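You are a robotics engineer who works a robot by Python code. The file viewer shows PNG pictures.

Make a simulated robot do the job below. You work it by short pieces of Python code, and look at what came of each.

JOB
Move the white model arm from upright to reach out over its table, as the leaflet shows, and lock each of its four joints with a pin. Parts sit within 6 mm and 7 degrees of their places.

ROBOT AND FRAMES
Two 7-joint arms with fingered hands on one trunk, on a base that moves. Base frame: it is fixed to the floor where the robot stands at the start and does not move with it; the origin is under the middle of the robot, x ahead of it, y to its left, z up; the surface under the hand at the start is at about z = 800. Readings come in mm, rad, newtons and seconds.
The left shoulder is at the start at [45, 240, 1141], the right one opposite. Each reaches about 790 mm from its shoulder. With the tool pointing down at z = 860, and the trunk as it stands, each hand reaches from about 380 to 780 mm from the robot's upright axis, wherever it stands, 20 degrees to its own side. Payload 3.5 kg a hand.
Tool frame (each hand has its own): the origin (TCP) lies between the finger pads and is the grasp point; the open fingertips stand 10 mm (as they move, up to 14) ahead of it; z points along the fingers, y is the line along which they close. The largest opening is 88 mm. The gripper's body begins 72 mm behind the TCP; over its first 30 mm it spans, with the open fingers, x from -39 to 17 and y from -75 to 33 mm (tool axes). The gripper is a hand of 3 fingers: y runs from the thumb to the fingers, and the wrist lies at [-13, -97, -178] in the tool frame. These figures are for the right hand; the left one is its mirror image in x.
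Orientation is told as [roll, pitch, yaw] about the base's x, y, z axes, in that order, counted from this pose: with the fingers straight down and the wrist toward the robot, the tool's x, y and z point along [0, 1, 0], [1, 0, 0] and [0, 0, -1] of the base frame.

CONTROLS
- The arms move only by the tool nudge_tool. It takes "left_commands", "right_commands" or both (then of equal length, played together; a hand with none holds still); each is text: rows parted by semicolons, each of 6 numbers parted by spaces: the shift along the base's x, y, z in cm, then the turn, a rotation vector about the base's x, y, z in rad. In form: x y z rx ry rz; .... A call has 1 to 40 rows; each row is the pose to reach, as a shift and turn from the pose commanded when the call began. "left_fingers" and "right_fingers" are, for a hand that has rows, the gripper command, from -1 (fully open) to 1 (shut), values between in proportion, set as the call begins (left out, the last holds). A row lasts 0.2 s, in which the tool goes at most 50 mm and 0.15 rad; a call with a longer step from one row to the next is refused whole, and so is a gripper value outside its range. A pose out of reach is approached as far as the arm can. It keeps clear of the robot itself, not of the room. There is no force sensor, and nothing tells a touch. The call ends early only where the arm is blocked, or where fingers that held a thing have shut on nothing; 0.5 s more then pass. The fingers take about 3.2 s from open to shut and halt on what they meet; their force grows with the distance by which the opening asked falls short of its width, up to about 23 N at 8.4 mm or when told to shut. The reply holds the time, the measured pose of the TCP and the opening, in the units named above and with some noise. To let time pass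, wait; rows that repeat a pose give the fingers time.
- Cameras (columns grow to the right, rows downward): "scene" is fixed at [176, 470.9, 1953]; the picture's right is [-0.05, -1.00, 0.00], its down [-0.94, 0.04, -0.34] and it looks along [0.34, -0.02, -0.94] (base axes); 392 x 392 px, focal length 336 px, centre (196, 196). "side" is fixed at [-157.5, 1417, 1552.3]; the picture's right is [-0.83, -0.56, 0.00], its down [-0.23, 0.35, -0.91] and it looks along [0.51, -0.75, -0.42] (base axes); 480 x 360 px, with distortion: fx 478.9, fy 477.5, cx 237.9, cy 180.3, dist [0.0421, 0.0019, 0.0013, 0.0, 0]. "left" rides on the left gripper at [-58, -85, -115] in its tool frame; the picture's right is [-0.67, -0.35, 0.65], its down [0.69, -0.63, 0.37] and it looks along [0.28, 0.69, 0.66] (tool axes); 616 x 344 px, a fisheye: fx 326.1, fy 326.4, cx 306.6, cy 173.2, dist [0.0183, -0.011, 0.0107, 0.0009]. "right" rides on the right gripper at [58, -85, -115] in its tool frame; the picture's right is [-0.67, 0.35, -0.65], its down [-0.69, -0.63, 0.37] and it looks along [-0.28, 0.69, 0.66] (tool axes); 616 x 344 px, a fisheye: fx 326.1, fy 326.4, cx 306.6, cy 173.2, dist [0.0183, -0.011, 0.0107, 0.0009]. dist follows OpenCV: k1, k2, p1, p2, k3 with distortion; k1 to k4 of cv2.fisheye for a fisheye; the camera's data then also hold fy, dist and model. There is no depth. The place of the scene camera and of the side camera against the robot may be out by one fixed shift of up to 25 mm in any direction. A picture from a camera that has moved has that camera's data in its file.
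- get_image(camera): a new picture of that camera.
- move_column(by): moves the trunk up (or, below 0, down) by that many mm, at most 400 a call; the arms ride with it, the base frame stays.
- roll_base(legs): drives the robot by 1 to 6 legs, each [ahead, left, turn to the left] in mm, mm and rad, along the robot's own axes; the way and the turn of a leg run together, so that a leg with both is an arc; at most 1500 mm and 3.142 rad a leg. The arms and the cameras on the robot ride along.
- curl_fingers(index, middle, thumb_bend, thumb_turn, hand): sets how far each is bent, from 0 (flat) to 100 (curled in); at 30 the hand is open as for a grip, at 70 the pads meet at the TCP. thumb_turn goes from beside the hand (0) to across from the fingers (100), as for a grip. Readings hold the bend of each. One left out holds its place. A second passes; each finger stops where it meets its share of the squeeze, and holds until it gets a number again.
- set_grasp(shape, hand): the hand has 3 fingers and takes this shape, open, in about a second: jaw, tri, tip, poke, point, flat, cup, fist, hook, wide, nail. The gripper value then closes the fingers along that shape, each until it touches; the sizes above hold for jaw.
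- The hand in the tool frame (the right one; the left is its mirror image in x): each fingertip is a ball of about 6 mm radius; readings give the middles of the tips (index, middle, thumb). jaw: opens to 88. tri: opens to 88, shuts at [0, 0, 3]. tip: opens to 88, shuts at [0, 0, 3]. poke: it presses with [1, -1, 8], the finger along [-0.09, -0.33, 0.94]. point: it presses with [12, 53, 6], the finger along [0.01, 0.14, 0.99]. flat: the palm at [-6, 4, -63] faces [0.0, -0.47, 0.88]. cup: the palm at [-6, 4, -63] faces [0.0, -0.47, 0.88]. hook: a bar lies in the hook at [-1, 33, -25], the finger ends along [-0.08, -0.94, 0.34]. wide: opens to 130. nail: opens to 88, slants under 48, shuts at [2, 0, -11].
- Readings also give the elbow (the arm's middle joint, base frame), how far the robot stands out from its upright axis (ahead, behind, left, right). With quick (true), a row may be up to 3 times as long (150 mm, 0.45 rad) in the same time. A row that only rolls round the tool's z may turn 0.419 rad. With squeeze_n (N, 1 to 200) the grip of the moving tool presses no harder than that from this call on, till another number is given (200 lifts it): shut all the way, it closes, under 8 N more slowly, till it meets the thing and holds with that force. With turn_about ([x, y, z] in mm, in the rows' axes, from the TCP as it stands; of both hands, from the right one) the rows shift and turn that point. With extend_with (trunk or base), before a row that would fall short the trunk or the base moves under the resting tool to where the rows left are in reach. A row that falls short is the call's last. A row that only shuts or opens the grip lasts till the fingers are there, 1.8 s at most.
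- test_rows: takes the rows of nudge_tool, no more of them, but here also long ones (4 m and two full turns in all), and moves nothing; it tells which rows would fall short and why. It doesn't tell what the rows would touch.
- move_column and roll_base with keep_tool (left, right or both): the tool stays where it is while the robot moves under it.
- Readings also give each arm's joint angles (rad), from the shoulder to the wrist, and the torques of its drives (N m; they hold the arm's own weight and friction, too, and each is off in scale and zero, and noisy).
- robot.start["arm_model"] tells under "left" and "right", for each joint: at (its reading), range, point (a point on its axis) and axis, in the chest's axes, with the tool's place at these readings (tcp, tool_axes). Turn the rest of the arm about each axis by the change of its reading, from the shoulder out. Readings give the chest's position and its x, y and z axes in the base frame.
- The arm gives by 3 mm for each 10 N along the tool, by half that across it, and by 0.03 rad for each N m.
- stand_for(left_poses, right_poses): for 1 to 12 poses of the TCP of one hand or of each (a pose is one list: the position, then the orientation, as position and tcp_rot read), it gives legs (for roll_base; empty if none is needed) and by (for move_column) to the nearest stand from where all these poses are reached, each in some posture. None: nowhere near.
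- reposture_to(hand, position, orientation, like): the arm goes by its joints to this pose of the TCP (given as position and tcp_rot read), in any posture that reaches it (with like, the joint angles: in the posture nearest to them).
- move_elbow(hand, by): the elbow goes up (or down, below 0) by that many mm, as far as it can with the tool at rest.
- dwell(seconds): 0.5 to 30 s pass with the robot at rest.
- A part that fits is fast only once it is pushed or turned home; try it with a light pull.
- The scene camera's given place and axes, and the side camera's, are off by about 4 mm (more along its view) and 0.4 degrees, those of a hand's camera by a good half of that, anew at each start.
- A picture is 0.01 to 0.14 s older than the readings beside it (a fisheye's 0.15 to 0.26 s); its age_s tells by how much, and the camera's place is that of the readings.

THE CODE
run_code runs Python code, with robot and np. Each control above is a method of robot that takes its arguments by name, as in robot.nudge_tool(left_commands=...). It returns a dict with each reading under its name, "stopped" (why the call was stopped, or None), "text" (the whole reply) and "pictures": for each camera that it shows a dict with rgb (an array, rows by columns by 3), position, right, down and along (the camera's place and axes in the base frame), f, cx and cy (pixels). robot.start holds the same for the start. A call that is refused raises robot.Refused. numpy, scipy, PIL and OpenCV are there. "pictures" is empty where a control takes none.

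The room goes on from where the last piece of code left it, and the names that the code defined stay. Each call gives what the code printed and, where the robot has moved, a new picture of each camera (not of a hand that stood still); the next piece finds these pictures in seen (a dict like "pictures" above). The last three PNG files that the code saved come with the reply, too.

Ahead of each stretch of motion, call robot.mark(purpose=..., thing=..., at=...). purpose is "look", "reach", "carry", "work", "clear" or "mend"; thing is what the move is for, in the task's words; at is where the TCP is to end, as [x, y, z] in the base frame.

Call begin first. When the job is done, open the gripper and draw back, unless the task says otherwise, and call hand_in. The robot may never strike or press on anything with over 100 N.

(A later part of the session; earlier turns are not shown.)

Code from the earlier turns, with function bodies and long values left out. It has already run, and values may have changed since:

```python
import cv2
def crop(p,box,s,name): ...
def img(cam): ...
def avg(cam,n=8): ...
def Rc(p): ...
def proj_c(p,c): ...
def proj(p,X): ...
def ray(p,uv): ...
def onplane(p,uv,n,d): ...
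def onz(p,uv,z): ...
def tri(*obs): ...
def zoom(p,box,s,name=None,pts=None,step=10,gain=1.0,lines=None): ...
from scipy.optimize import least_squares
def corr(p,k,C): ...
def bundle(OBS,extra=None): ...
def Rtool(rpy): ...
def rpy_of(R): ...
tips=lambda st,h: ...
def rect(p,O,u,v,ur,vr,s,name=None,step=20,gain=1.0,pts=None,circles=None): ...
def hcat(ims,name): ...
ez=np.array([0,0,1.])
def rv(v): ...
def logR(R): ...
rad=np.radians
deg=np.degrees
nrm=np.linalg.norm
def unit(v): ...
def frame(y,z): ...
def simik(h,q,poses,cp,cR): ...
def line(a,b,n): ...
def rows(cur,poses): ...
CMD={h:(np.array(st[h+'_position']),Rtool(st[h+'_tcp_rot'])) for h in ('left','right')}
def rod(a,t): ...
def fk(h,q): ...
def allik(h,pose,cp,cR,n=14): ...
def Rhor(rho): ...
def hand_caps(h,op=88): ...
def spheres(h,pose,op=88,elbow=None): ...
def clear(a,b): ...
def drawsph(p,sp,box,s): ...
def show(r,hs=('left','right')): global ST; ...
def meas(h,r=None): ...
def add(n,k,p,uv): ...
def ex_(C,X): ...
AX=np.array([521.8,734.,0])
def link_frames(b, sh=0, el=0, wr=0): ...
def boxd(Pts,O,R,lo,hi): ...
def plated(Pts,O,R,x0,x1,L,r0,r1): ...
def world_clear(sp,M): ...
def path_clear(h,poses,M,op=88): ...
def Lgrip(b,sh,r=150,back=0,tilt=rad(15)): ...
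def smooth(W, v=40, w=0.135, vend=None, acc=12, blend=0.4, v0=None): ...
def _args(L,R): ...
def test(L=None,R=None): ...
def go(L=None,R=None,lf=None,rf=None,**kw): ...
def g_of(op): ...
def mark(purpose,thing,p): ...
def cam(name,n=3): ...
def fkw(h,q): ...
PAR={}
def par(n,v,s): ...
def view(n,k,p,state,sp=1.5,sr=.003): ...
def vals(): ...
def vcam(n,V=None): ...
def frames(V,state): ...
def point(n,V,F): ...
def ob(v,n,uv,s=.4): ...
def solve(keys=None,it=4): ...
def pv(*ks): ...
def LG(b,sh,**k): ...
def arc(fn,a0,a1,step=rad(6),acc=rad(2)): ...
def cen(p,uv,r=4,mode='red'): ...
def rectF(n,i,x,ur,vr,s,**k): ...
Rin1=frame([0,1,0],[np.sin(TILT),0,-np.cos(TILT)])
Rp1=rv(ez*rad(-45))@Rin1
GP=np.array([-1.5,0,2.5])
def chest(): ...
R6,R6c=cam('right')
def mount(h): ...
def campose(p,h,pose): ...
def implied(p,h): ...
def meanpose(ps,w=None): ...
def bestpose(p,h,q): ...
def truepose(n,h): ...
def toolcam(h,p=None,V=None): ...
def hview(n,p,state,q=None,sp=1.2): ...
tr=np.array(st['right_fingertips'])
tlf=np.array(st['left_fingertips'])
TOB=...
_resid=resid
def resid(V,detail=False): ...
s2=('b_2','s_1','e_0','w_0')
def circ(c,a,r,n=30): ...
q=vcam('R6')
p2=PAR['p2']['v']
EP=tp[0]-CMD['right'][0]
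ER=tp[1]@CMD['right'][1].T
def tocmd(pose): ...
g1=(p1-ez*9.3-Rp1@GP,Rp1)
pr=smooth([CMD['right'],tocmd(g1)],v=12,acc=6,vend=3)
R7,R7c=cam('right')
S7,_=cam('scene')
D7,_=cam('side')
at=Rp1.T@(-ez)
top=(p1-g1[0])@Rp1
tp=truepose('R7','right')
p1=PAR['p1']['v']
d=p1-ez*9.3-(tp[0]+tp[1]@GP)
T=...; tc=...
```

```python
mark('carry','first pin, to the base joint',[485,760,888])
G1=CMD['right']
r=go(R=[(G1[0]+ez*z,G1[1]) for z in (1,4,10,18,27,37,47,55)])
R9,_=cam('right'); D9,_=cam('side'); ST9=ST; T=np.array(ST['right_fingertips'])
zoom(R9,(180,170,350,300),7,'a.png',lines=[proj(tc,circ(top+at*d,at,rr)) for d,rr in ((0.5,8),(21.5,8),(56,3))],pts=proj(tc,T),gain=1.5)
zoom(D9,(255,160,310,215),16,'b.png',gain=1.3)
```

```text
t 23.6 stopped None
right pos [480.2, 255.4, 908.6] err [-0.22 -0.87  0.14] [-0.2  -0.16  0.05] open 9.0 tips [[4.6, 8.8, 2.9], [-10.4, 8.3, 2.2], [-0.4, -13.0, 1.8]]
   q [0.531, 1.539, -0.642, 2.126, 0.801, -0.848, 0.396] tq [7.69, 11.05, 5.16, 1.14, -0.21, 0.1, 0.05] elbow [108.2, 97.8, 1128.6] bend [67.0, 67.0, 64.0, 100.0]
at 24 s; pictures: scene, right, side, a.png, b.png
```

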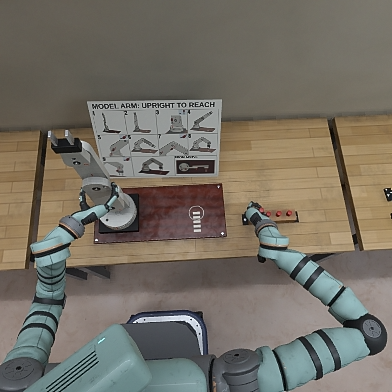

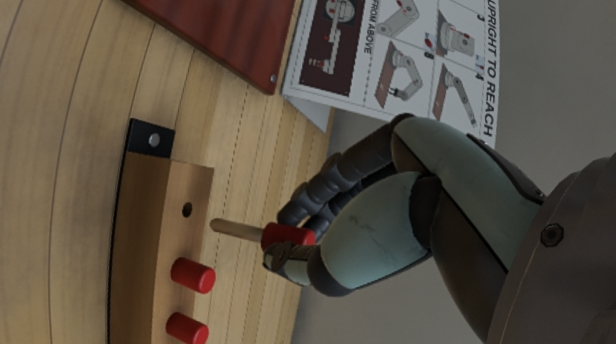

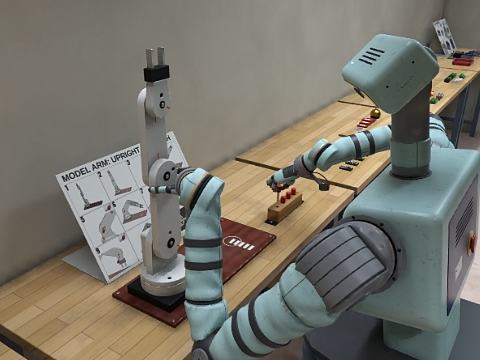

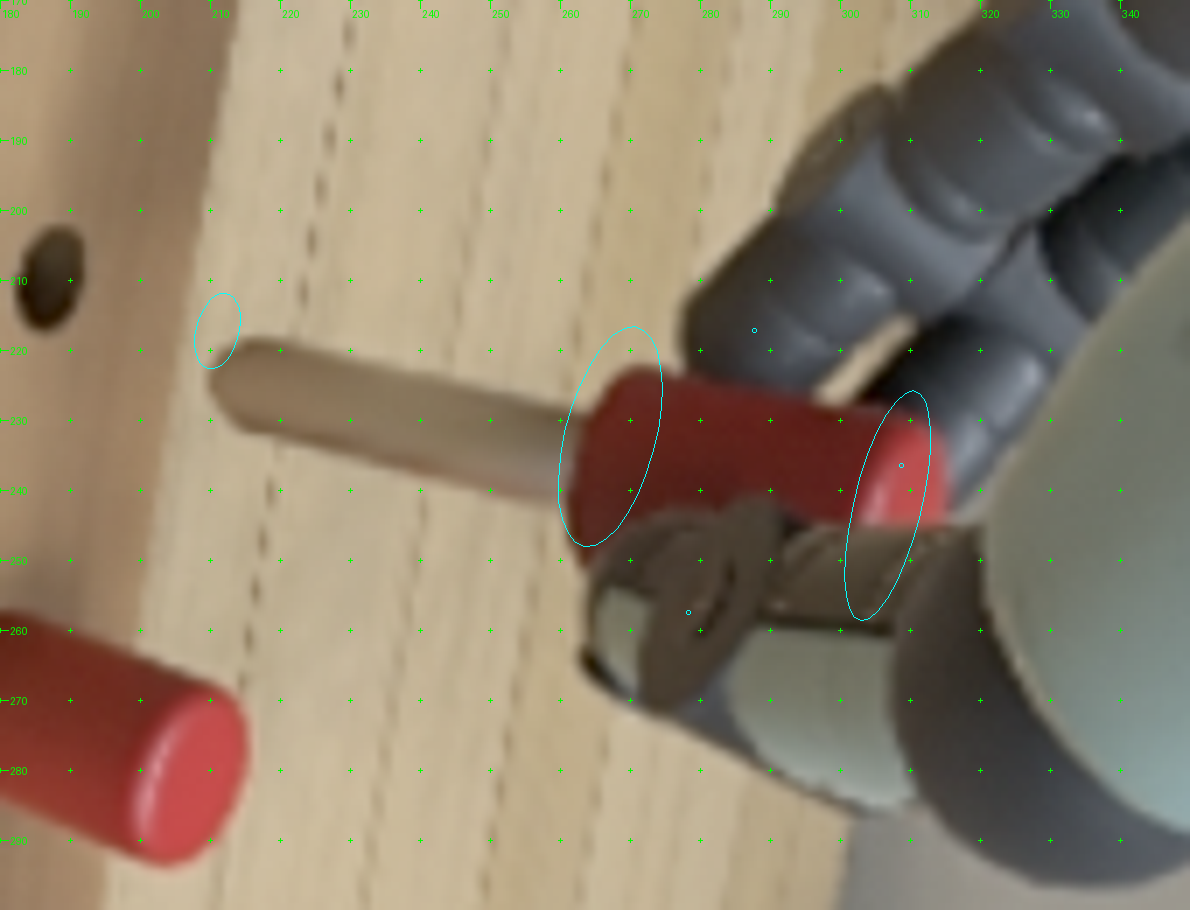

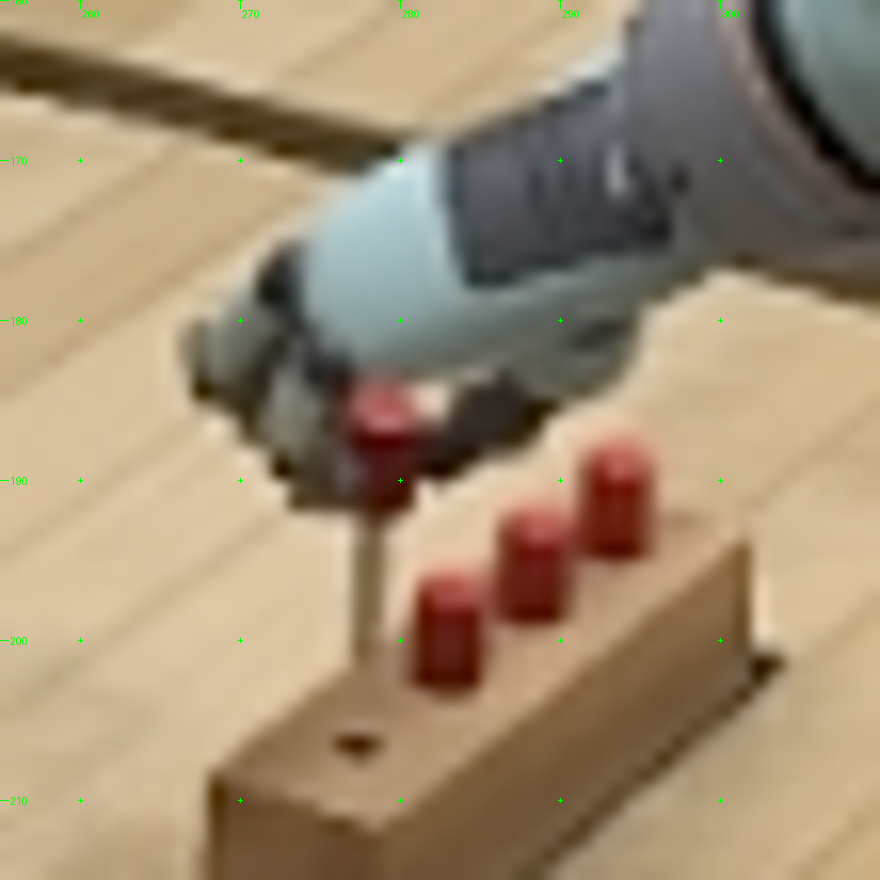

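```python
hview('R9',R9,s2)
for n,uv in dict(p2=(207.2,281),p3=(201.8,336.5),RL=cen(R9,(153.5,139),8,'bright'),FR=cen(R9,(274,78),4,'bright')).items(): ob('R9',n,uv,1.5 if n in('p3','FR') else .5)
par('rk1',p1-ez*22,3); ob('R9','rk1',(187.2,209.7),.5); view('D9','D',D9,s2); ob('D9','rk1',cen(D9,(277.3,206.5),2,'dark'),.2)
solve(); pv('rk1','p1','p2','cR')
tp=truepose('R9','right'); print(tp[0]-CMD['right'][0],deg(logR(tp[1]@CMD['right'][1].T)))
def edges(p,a,b,half,n=8):
    # both edges of a bar between pixels a and b
    a=np.array(a,float);b=np.array(b,float); t=unit(b-a); m=np.array([-t[1],t[0]]); ss=np.arange(-half-3.5,half+3.51,.1); out=[]
    im=p['rgb'].astype(np.float32)
    for s_ in np.linspace(0,1,n):
        c=a+(b-a)*s_; uv=c+ss[:,None,None]*m+np.array([-1,0,1])[None,:,None]*t-.5
        v=cv2.remap(im,uv[...,0].astype(np.float32),uv[...,1].astype(np.float32),cv2.INTER_LINEAR).mean(1)
        g=nrm(v[10:]-v[:-10],axis=1)**3; sm=ss[5:-5]; e=[]
        for sg in (-1,1):
            k=np.abs(sm-sg*half)<2.5; e.append((g[k]*sm[k]).sum()/g[k].sum())
        out.append((c+m*np.mean(e),e[1]-e[0]))
    return out
E=edges(R9,(220,225.5),(257,235),6.5); print([(c.round(1).tolist(),round(w,1)) for c,w in E])
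g=D9['rgb'].astype(float).mean(2)
DL=[]
for y in range(193,202):
    v=g[y,274:282]; v=np.clip(np.linspace(v[1],v[-2],6)-v[1:-1],0,None); DL.append(((v*(np.arange(275,281)+.5)).sum()/v.sum(),y+.5))
print(np.array(DL).T)
PINL=57.
def fitpin(top0,a0,line,topuv,tipuv,others=(),Lp=(57,2),sp=1.5,sa=.05,width=None):
    tc=toolcam('right'); a0=unit(a0); u=unit(np.cross(a0,[0,1,0.1])); v=np.cross(a0,u)
    def un(x): return top0+x[:3],unit(a0+u*x[3]+v*x[4]),x[5]
    def dl(cam_,A,B,uv):
        P2=proj(cam_,A+np.linspace(-.1,1.1,13)[:,None]*(B-A)); j=np.argmin(nrm((P2[1:]+P2[:-1])/2-uv,axis=1)); t=unit(P2[j+1]-P2[j]); d=np.array(uv)-P2[j]; return t[0]*d[1]-t[1]*d[0]
    def res(x):
        T,a,Ln=un(x); r=list(x[:3]/sp)+list(x[3:5]/sa)+[(Ln-Lp[0])/Lp[1]]
        r+=[dl(tc,T,T+a*Ln,c)/.4 for c in line]
        if topuv is not None: r+=list((proj(tc,T)-topuv)/.8)
        if tipuv is not None: r+=list((proj(tc,T+a*Ln)-tipuv)/.7)
        for cam_,pose,kind,uv,s_ in others:
            A=pose[0]+pose[1]@T; B=A+pose[1]@a*Ln
            if kind=='line': r.append(dl(cam_,A,B,uv)/s_)
            else: r+=list((proj(cam_,A+(B-A)*kind/Ln)-uv)/s_)
        return np.array(r)
    s_=least_squares(res,[0,0,0,0,0,Lp[0]],x_scale=[1,1,1,.02,.02,1]); T,a,Ln=un(s_.x)
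    print('top',T,'axis',a,'dev deg',deg(np.arccos(a@a0)).round(1),'L',round(Ln,1),'tip',T+a*Ln,'res',s_.fun.round(1))
    return T,a,Ln
def pinlines(cam_,T,a,Ln):
    return [proj(cam_,circ(T+a*d,a,rr)) for d,rr in ((0.7,8),(21.5,8),(Ln-2.5,3.6),(Ln,2))]
Dc=vcam('D9')
PT,PA,PL=fitpin(top,at,[c for c,w in E],(309,246),(211.8,223.3),[(Dc,tp,'line',u,.3) for u in DL]+[(Dc,tp,0,(278.8,185.3),.3)])
tc=toolcam('right'); print('world axis',tp[1]@PA)
zoom(R9,(195,195,330,275),9,'a.png',lines=pinlines(tc,PT,PA,PL),gain=1.5)
```

```text
rms 0.452929225901672
rk1 [483.28 252.99 842.2 ] +- [1.17 0.74 0.98]
p1 [483.08 253.06 863.41] +- [0.96 0.66 0.76]
p2 [483.19 216.81 863.3 ] +- [0.99 0.7  0.78]
cR [ 0.9  -0.64 -1.    0.04  0.22 -0.12] +- [0.47 0.52 0.91 0.11 0.1  0.1 ]
[-0.25 -1.19 -0.25] [-0.1  -0.18  0.  ]
[([220.0, 225.5], np.float64(14.0)), ([225.2, 227.0], np.float64(14.1)), ([230.5, 228.3], np.float64(14.0)), ([235.8, 229.8], np.float64(14.4)), ([241.2, 230.9], np.float64(14.7)), ([246.4, 232.3], np.float64(14.7)), ([251.7, 233.5], np.float64(15.0)), ([257.0, 234.9], np.float64(14.8))]
[[278.31 278.23 278.25 278.14 277.94 277.95 277.78 277.8  277.68]
 [193.5  194.5  195.5  196.5  197.5  198.5  199.5  200.5  201.5 ]]
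top [-8.73 -1.28 -4.33] axis [0.6  0.01 0.8 ] dev deg 3.2 L 57.3 tip [25.63 -0.94 41.53] res [-0.8 -0.9  0.2  1.1 -0.2  0.2  0.3 -0.   0.  -0.4  0.1 -0.3 -0.1 -0.4 -0.6  0.4 -0.1  0.4 -0.2 -0.1 -0.4 -0.2  0.3  0.   0.4  0.1  0.3 -0.1 -0.9]
world axis [ 0.04 -0.04 -1.  ]
at 24 s; pictures: a.png
```

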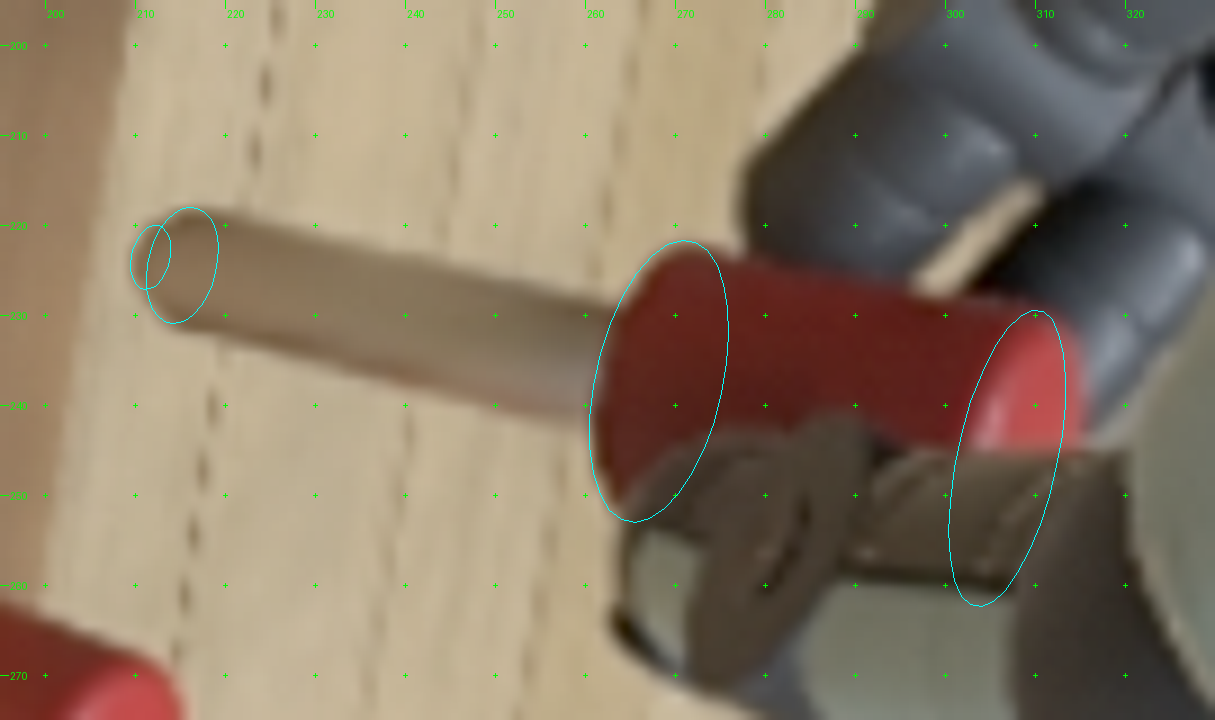

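```python
def align(a,b):
    a=unit(a);b=unit(b); c=np.cross(a,b); return rv(c/max(nrm(c),1e-12)*np.arctan2(nrm(c),a@b))
def pinpose(tip,dirw,Rn):
    R=align(Rn@PA,dirw)@Rn; return (np.array(tip)-R@(PT+PA*PL),R)
def wp(n,state): V=vals(); return point(n,V,frames(V,state))
AXL=AX.copy()
H0=wp('h0',s2); print(H0)
EP=np.array([0,-.5,0.]); ER=rv(rad([-.1,-.18,0]))
pre=tocmd(pinpose(H0+ez*7,-ez,Rin1))
via=(pre[0]+np.array([-55,-35,15]),pre[1])
pr=smooth([CMD['right'],via,pre],v=45,vend=5)
print(len(pr),pre[0],path_clear('right',pr+[(pre[0]-ez*43,pre[1])],(0,),12),min(clear(spheres('right',p,12),spheres('left',CMD['left'],70,np.array(ST['left_elbow']))) for p in pr))
test(R=pr+[(pre[0]-ez*43,pre[1])])
print(simik('right',ST['right_joint angles'],pr,*chest())[-1])
```

```text
[484.71 759.72 876.49]
18 [480.33 761.44 932.09] {'upper': (5, 2, 17), 'post': (26, 2, 17), 'turn': (1, 0, 18)} (10, 8, 6)
every row is in reach
right fingertips at the last pose, as now bent (base frame): [[479.0, 770.0, 884.0], [490.0, 770.0, 893.0], [482.0, 748.0, 888.0]]
(array([ 1.34,  0.35, -1.1 ,  1.66,  1.03, -1.19,  0.13]), np.float64(1.0087890323868004e-15), array([ 332.3 ,  384.63, 1048.21]))
at 24 s; pictures: scene, side
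```

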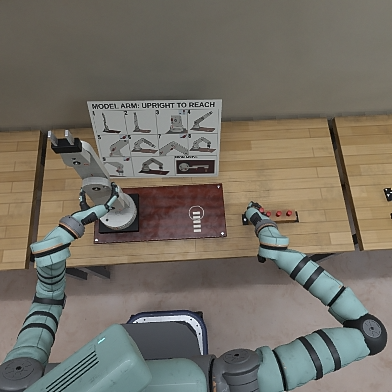

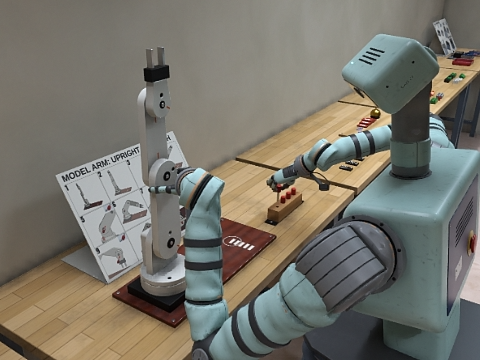

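```python
r=go(R=pr)
R10,R10c=cam('right'); D10,_=cam('side'); S10,_=cam('scene'); ST10=ST
names=['h0','m0','mf','shub','sh_h','sh_m','postN','postF','NL','pl']
Pw=np.array([wp(n,s2) for n in names]); print(dict(zip(names,proj(R10c,Pw).round(1).tolist())))
zoom(R10,(80,130,400,344),4,'a.png',lines=pinlines(tc,PT,PA,PL),pts=proj(R10c,Pw),gain=1.3)
zoom(D10,(135,225,200,300),14,'b.png',gain=1.3)
```

```text
t 27.6 stopped None
right pos [481.1, 763.2, 932.2] err [0.77 1.76 0.11] [ 0.01 -0.07 -0.11] open 8.8 tips [[4.6, 8.8, 2.9], [-8.6, 10.0, 3.0], [1.5, -12.8, 1.9]]
   q [1.3, 0.332, -1.051, 1.67, 1.028, -1.234, 0.103] tq [12.97, 2.76, 5.16, 2.42, -0.24, 0.31, 0.01] elbow [327.1, 384.0, 1036.6] bend [67.0, 67.0, 64.0, 100.0]
{'h0': [200.4, 219.8], 'm0': [137.6, 225.2], 'mf': [119.4, 218.1], 'shub': [310.7, 321.1], 'sh_h': [368.5, 335.9], 'sh_m': [234.4, 361.2], 'postN': [161.0, 363.7], 'postF': [234.7, 242.7], 'NL': [146.7, 94.8], 'pl': [163.8, 137.0]}
at 28 s; pictures: scene, right, side, a.png, b.png
```

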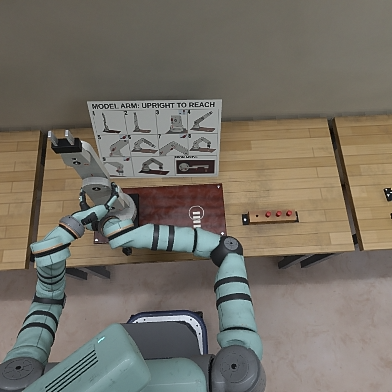

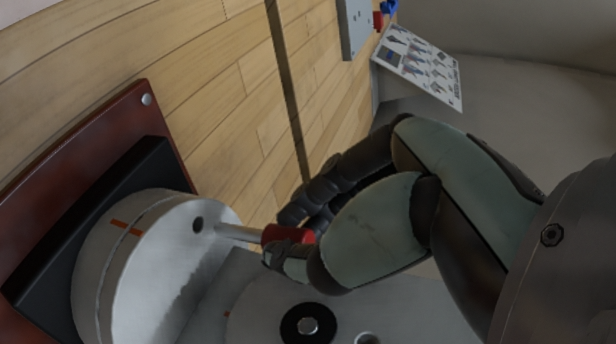

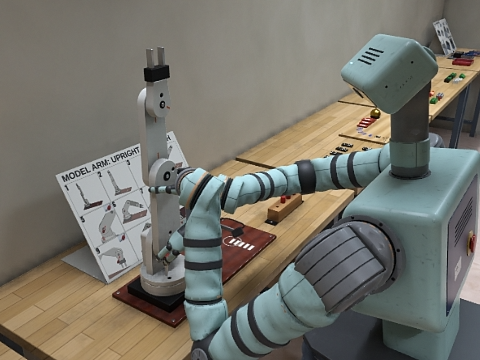

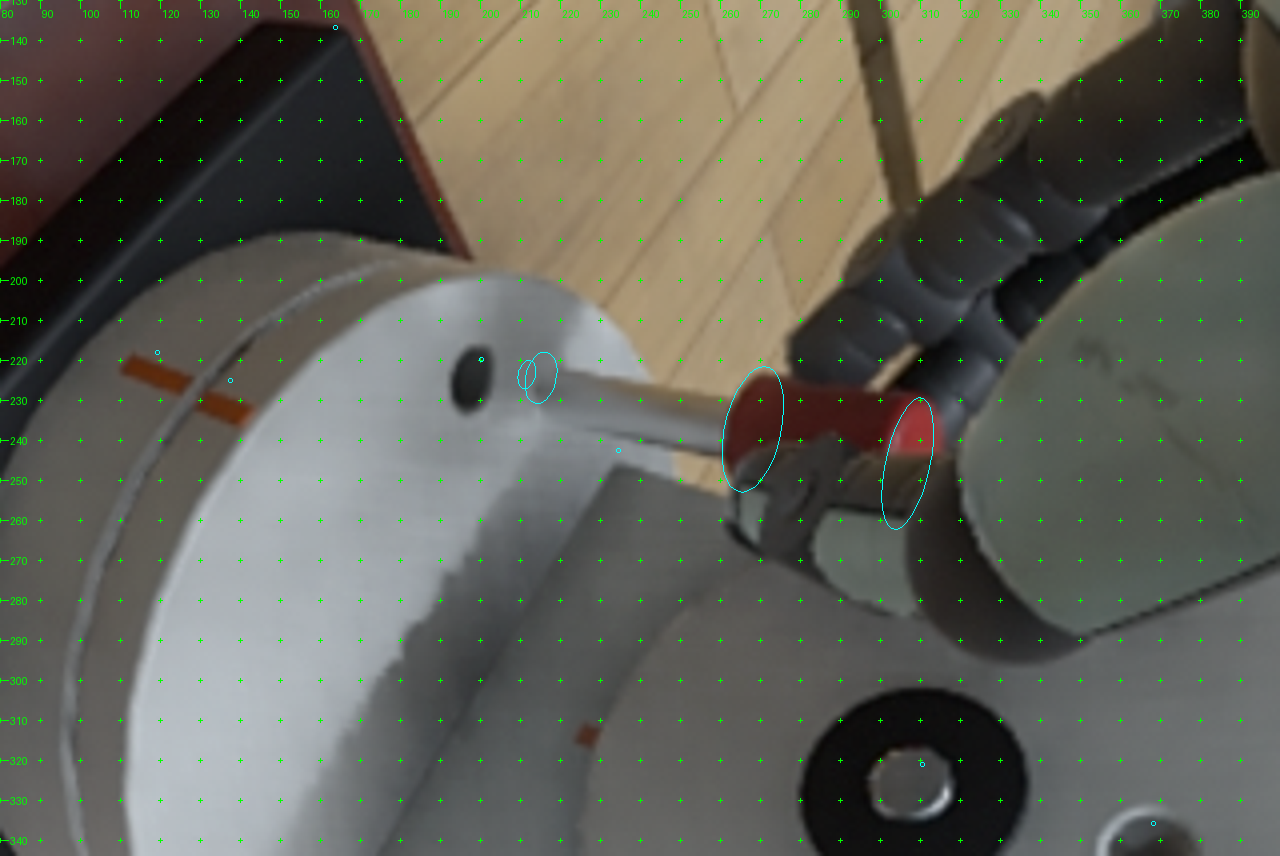

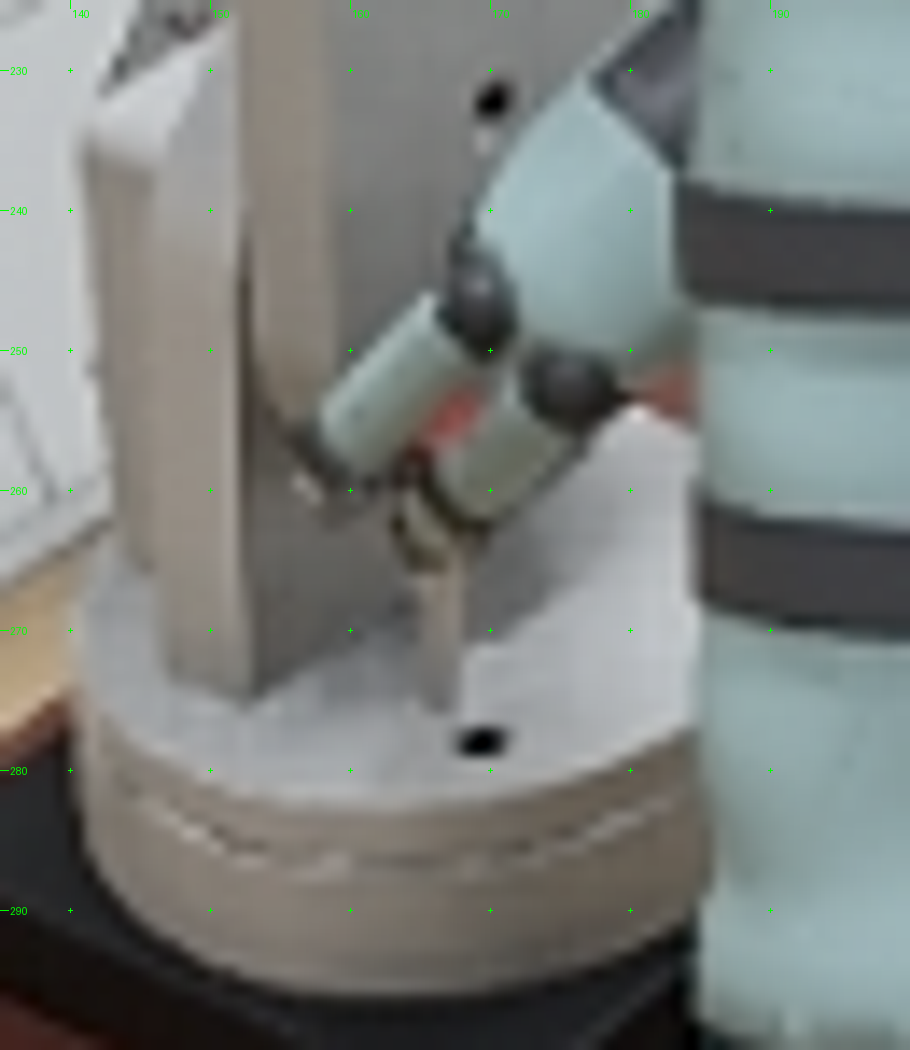

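```python
hview('R10',R10,s2); view('D10','D',D10,s2)
hcat([zoom(R10,(100,190,260,270),9,gain=1.0)],'a.png')
for n,uv,s_ in (('h0',(198,225),.5),('m0',cen(R10,(136,232),9),.7),('mf',cen(R10,(119.5,223.7),10),.7),('shub',(308.5,328.5),1),('postF',(234,246),.8),('NL',cen(R10,(146.5,99),7,'bright'),.7)): ob('R10',n,uv,s_); print(n,uv)
ob('D10','h0',cen(D10,(169.3,278),3,'dark'),.2); ob('D10','postF',(153.3,274.6),.5); ob('D10','sh_h',(170.1,232.3),.4)
solve(); pv('b_2','h0','cR','vR10','ax')
tp=truepose('R10','right'); print(tp[0]-CMD['right'][0],deg(logR(tp[1]@CMD['right'][1].T)))
print([(v,n,np.round(e,1)) for v,n,e in resid(vals(),True) if v in('R10','D10')])
E=edges(R10,(226,230),(256,236.3),7); print([(c.round(1).tolist(),round(w,1)) for c,w in E])
Dc=vcam('D10')
PT,PA,PL=fitpin(PT,PA,[c for c,w in E],(310,246),None,[(Dc,tp,'line',(166.7,267),.25),(Dc,tp,'line',(166.45,273.5),.25),(Dc,tp,56,(166.3,275),.4),(Dc,tp,0,(167.3,255.3),.6)],Lp=(57.5,.5),sp=1,sa=.1)
tc=toolcam('right'); print('world axis',tp[1]@PA,'tip',tp[0]+tp[1]@(PT+PA*PL),'hole',wp('h0',s2))
zoom(R10,(185,195,330,275),9,'b.png',lines=pinlines(tc,PT,PA,PL),gain=1.2)
zoom(D10,(150,245,185,290),22,'c.png',lines=pinlines(Dc,tp[0]+tp[1]@PT,tp[1]@PA,PL),gain=1.2)
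```

```text
h0 (198, 225)
m0 [136.8  232.27]
mf [119.09 223.73]
shub (308.5, 328.5)
postF (234, 246)
NL [144.75  98.93]
rms 0.5086740026620398
b_2 [0.78] +- [0.31]
h0 [-36.27  29.93] +- [0.42 0.26]
cR [ 0.98 -0.83 -0.72  0.07  0.24 -0.11] +- [0.46 0.51 0.8  0.11 0.1  0.09]
vR10 [ 0.27 -1.25 -0.04 -0.   -0.   -0.  ] +- [0.68 0.73 0.84 0.11 0.11 0.11]
ax [521.52 729.81 950.67] +- [0.78 0.65 0.68]
[ 0.55  2.05 -0.3 ] [ 0.03 -0.07 -0.09]
[('R10', 'h0', array([ 0.5, -0. ])), ('R10', 'm0', array([-0.7, -0.1])), ('R10', 'mf', array([-0.5,  0.1])), ('R10', 'shub', array([ 0.4, -1.1])), ('R10', 'postF', array([-0.6,  0.5])), ('R10', 'NL', array([0.5, 0.1])), ('D10', 'h0', array([ 0. , -0.2])), ('D10', 'postF', array([-1.1,  1.1])), ('D10', 'sh_h', array([-0.2,  0.5]))]
[([225.9, 230.3], np.float64(14.7)), ([230.2, 231.1], np.float64(14.1)), ([234.6, 231.9], np.float64(14.8)), ([238.8, 232.8], np.float64(14.3)), ([243.1, 233.7], np.float64(14.9)), ([247.4, 234.6], np.float64(14.7)), ([251.7, 235.3], np.float64(15.2)), ([256.0, 236.3], np.float64(15.2))]
top [-8.69 -1.15 -5.07] axis [0.53 0.02 0.85] dev deg 4.9 L 57.5 tip [21.78 -0.02 43.68] res [ 0.   0.1 -0.7  0.8 -0.2  0.  -0.3 -0.1  0.2  0.2  0.  -0.2  0.3 -0.2 -0.6  0.  -0.5  0.1  0.4 -0.5 -0.9 -0.6]
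world axis [ 0.08  0.02 -1.  ] tip [489.54 763.28 883.76] hole [484.7  759.07 876.25]
at 28 s; pictures: a.png, b.png, c.png
```

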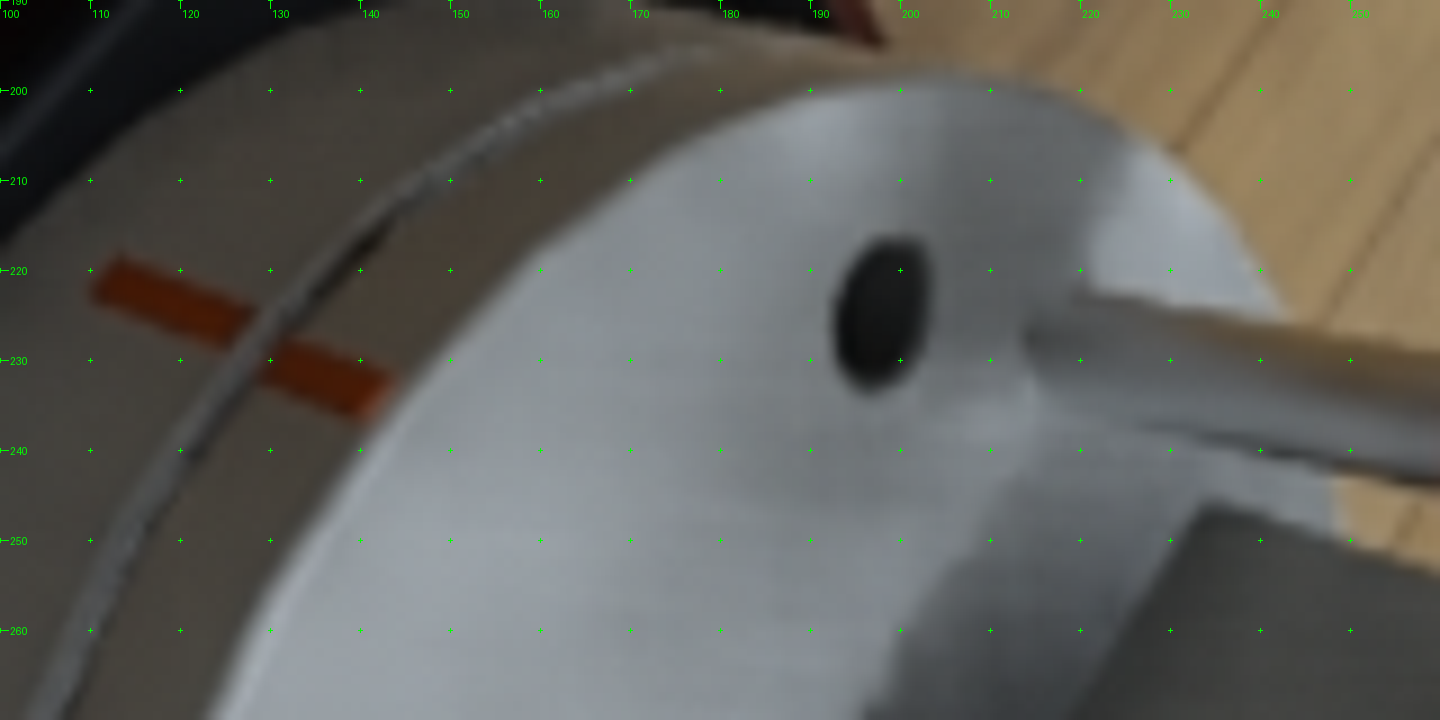

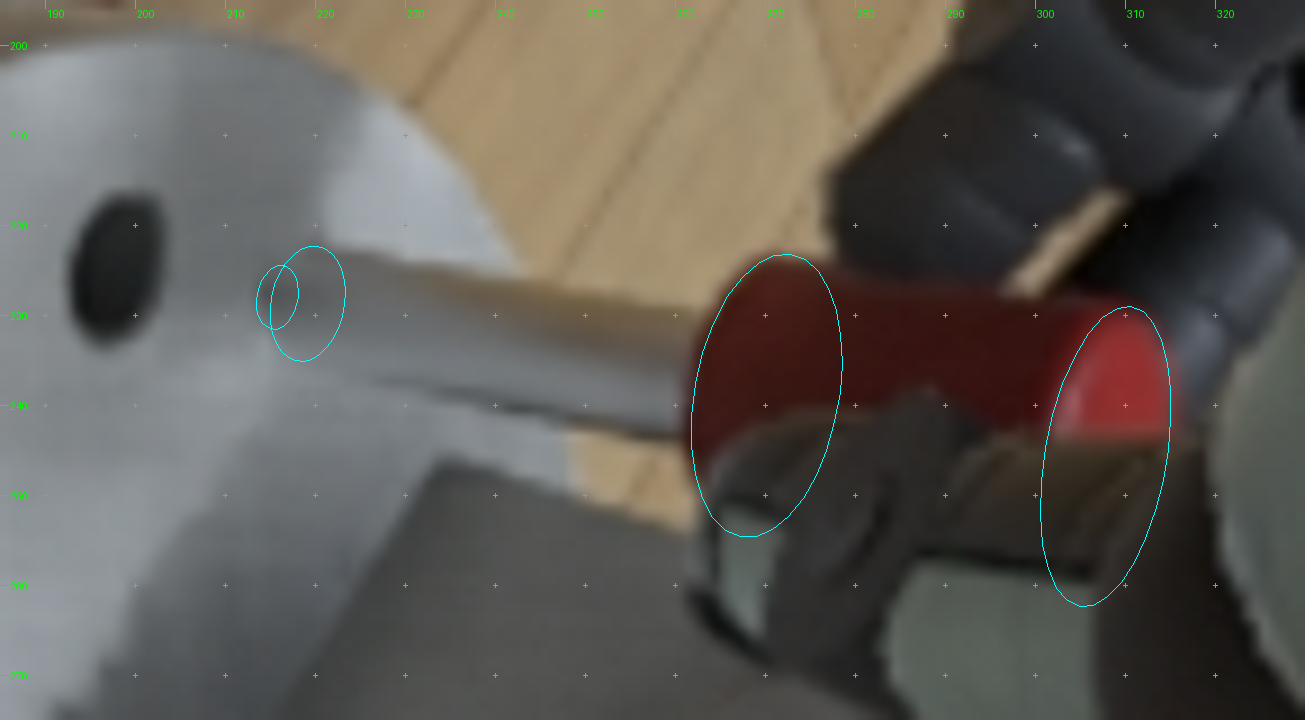

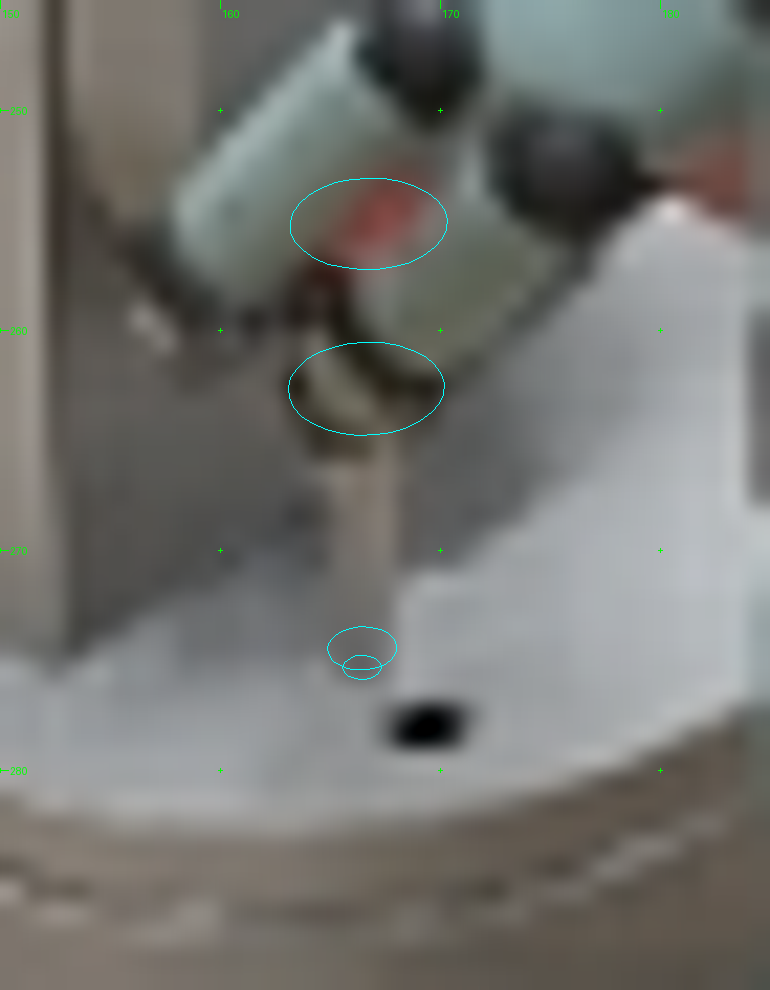

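```python
def sync(n):
    global EP,ER
    tp=truepose(n,'right'); EP=tp[0]-CMD['right'][0]; ER=tp[1]@CMD['right'][1].T; print('sync',EP,deg(logR(ER))); return tp
tp=sync('R10'); H0=wp('h0',s2)
tgt=tocmd(pinpose(H0+ez*3+np.array([-.7,-.2,0]),-ez,tp[1]))
pr=line(CMD['right'],tgt,2)
if test(R=pr):
    r=go(R=pr)
    R11,R11c=cam('right'); D11,_=cam('side'); ST11=ST
    tc=toolcam('right')
    zoom(R11,(185,195,330,275),9,'b.png',lines=pinlines(tc,PT,PA,PL)+[proj(tc,circ(PT+PA*(PL+3),PA,4.7))],gain=1.2)
    zoom(D11,(150,245,185,290),22,'c.png',lines=[proj(Dc,np.array([H0,H0+ez*60]))],gain=1.2)
```

```text
sync [ 0.55  2.05 -0.3 ] [ 0.03 -0.07 -0.09]
every row is in reach
right fingertips at the last pose, as now bent (base frame): [[477.0, 767.0, 923.0], [488.0, 767.0, 930.0], [478.0, 746.0, 926.0]]
t 28.2 stopped None
right pos [479.3, 758.1, 929.2] err [0.53 0.3  1.08] [ 0.23 -0.03  0.  ] open 8.9 tips [[4.6, 8.8, 2.9], [-8.6, 10.0, 3.0], [0.7, -12.3, 1.6]]
   q [1.319, 0.337, -1.042, 1.634, 1.14, -1.244, 0.082] tq [13.94, 2.06, 5.13, 2.16, -0.09, 0.19, 0.05] elbow [328.7, 388.6, 1045.3] bend [67.0, 67.0, 64.0, 100.0]
at 28 s; pictures: scene, right, side, b.png, c.png
```

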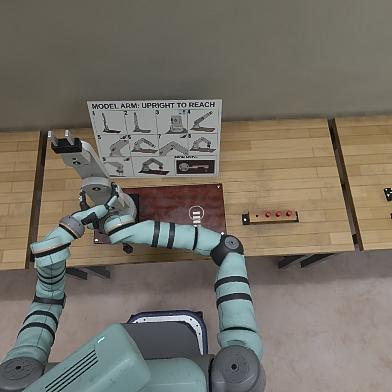

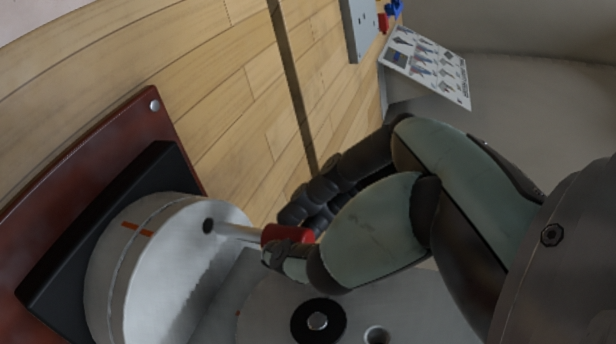

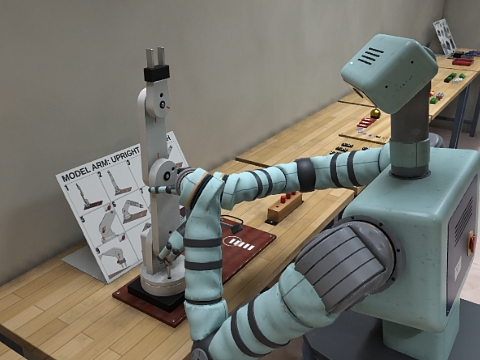

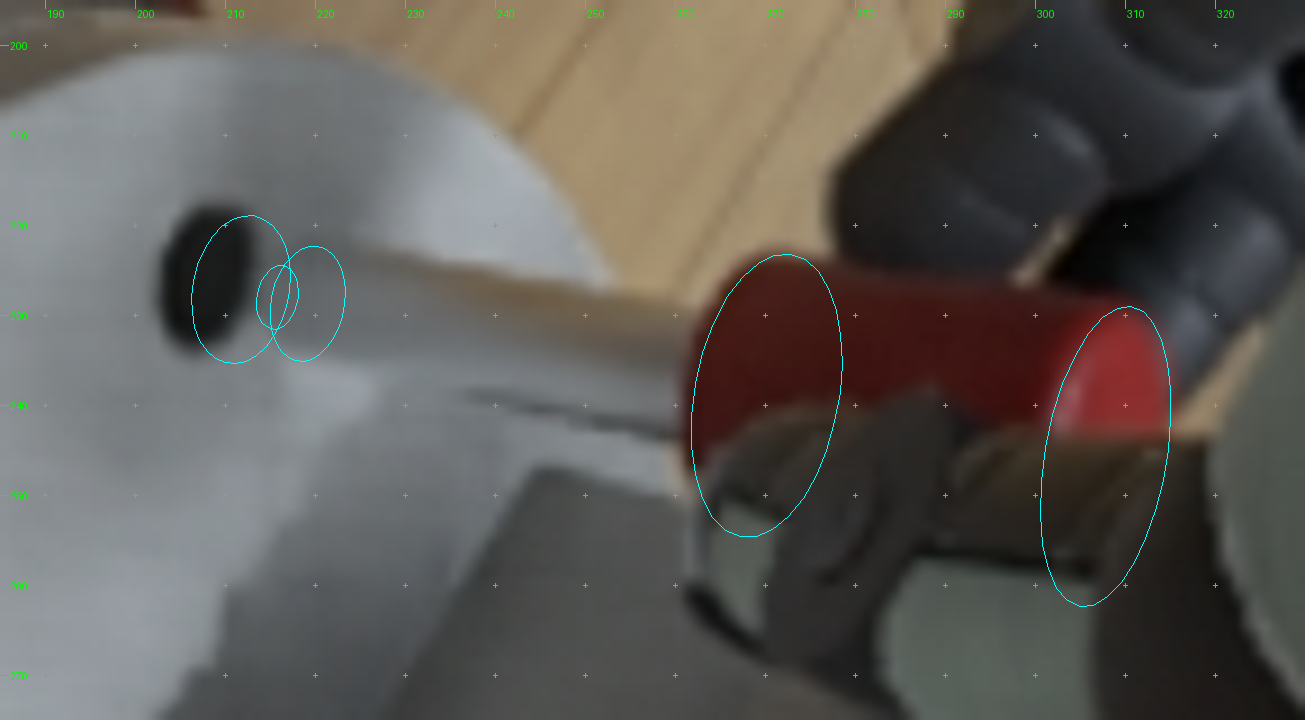

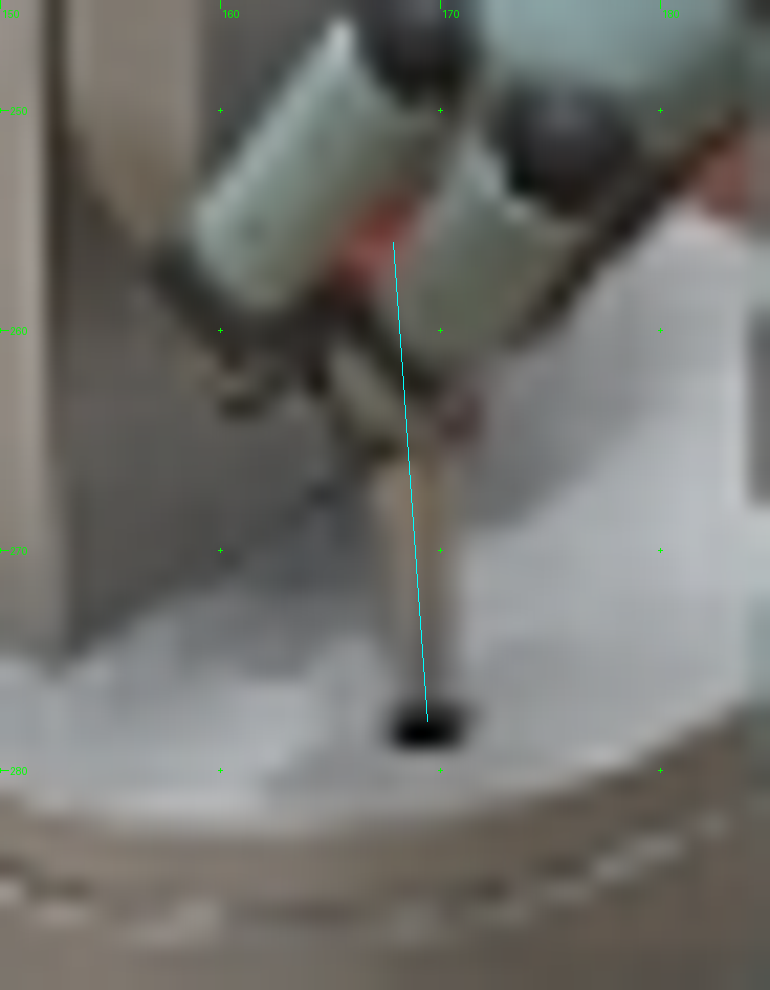

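```python
B=CMD['right']
mark('work','first pin, into the base joint',B[0]-ez*40)
r=go(R=[(B[0]-ez*z,B[1]) for z in (2,5,8,12,16,20,23)])
R12,_=cam('right'); D12,_=cam('side')
zoom(R12,(185,195,330,275),9,'b.png',lines=pinlines(tc,PT,PA,PL),gain=1.2)
zoom(D12,(150,245,185,290),22,'c.png',lines=[proj(Dc,np.array([H0,H0+ez*60]))],gain=1.2)
```

```text
t 29.9 stopped None
right pos [479.1, 757.5, 906.1] err [ 0.33 -0.3   0.98] [0.23 0.03 0.06] open 8.8 tips [[4.6, 8.8, 2.9], [-8.6, 10.0, 3.0], [0.7, -12.3, 1.6]]
   q [1.276, 0.326, -1.065, 1.62, 1.086, -1.203, 0.065] tq [12.78, 2.29, 4.66, 2.36, -0.15, 0.23, 0.04] elbow [327.0, 384.6, 1029.2] bend [67.0, 67.0, 64.0, 100.0]
at 30 s; pictures: scene, right, side, b.png, c.png
```

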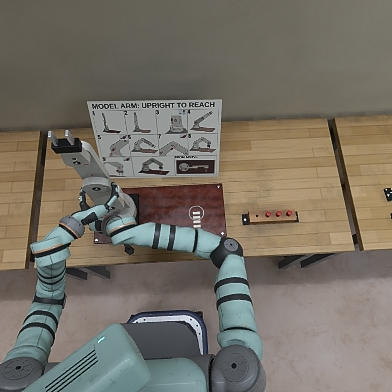

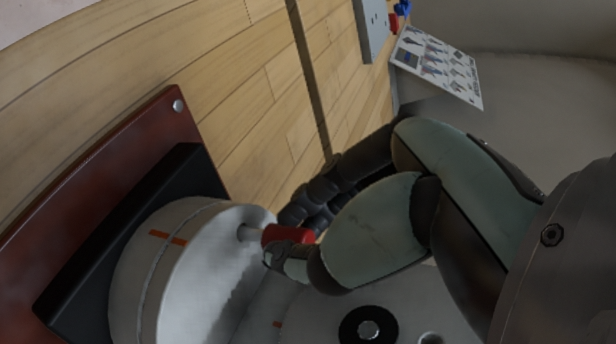

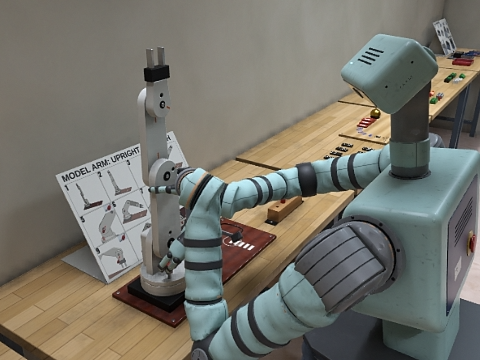

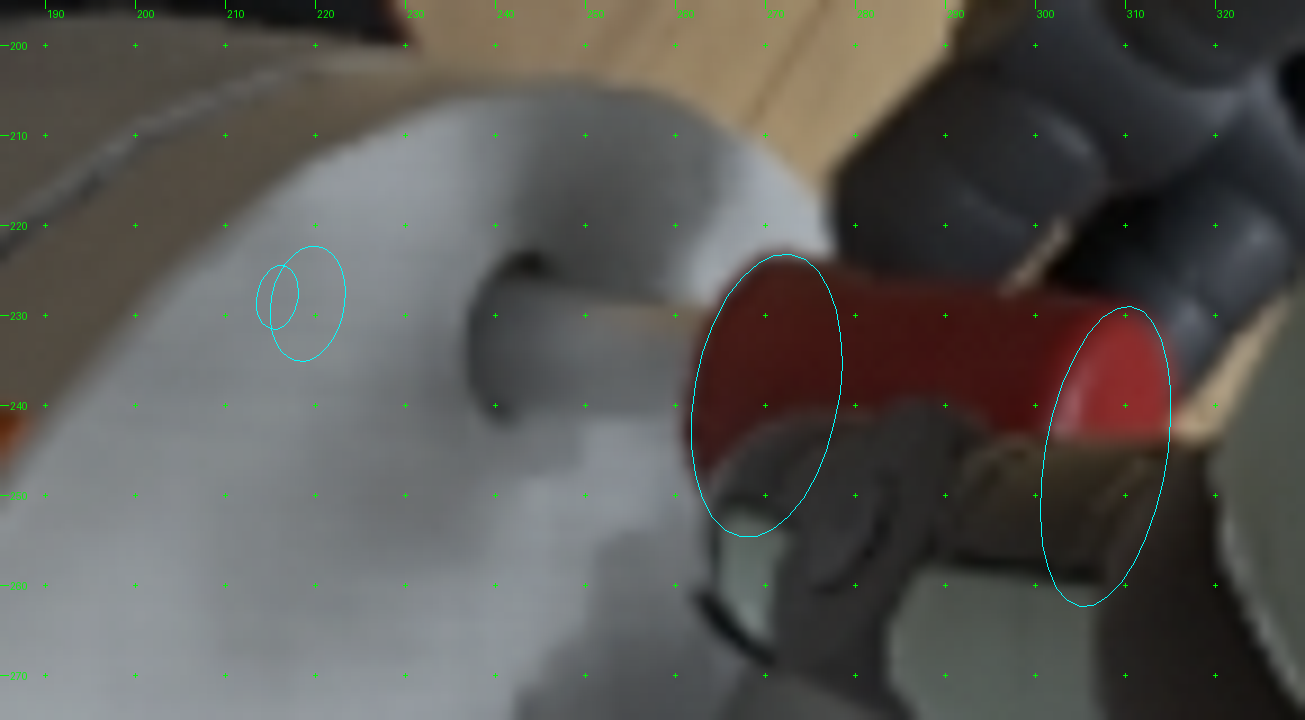

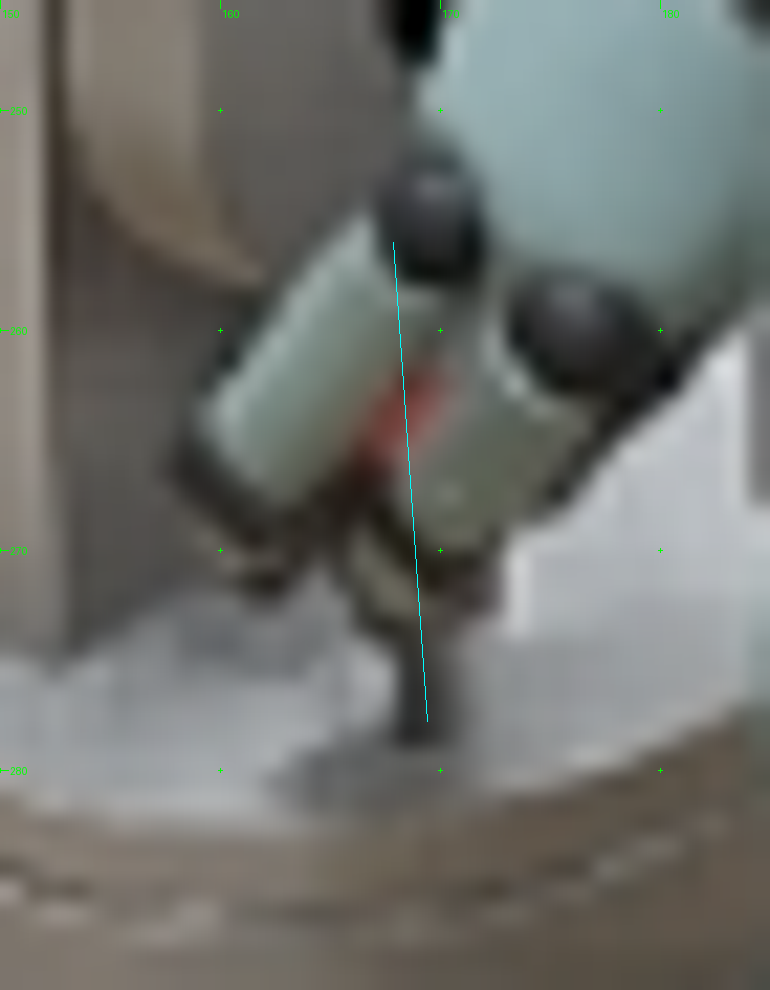

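```python
B=CMD['right']
r=go(R=[(B[0]-ez*z+np.array([-.3,.4,0]),B[1]) for z in (3,7,11,14,17,19)])
R13,_=cam('right'); D13,_=cam('side')
zoom(R13,(185,195,330,275),9,'b.png',lines=pinlines(tc,PT,PA,PL),gain=1.2)
zoom(D13,(150,245,185,290),22,'c.png',lines=[proj(Dc,circ(H0+ez*z,ez,8)) for z in (0,22)],gain=1.2)
zoom(R13,(130,100,460,344),4,'a.png',gain=1.2)
```

```text
t 31.6 stopped None
right pos [479.5, 758.7, 889.3] err [1.03 0.5  3.18] [ 0.58 -0.09 -0.05] open 8.8 tips [[5.1, 8.0, 2.5], [-9.4, 10.0, 2.8], [0.5, -12.0, 2.4]]
   q [1.246, 0.318, -1.079, 1.599, 1.044, -1.162, 0.044] tq [9.3, 3.24, 2.08, 1.45, 0.63, -0.45, 0.14] elbow [318.5, 386.8, 1022.1] bend [68.0, 67.0, 64.0, 100.0]
at 32 s; pictures: scene, right, side, b.png, c.png, a.png
```

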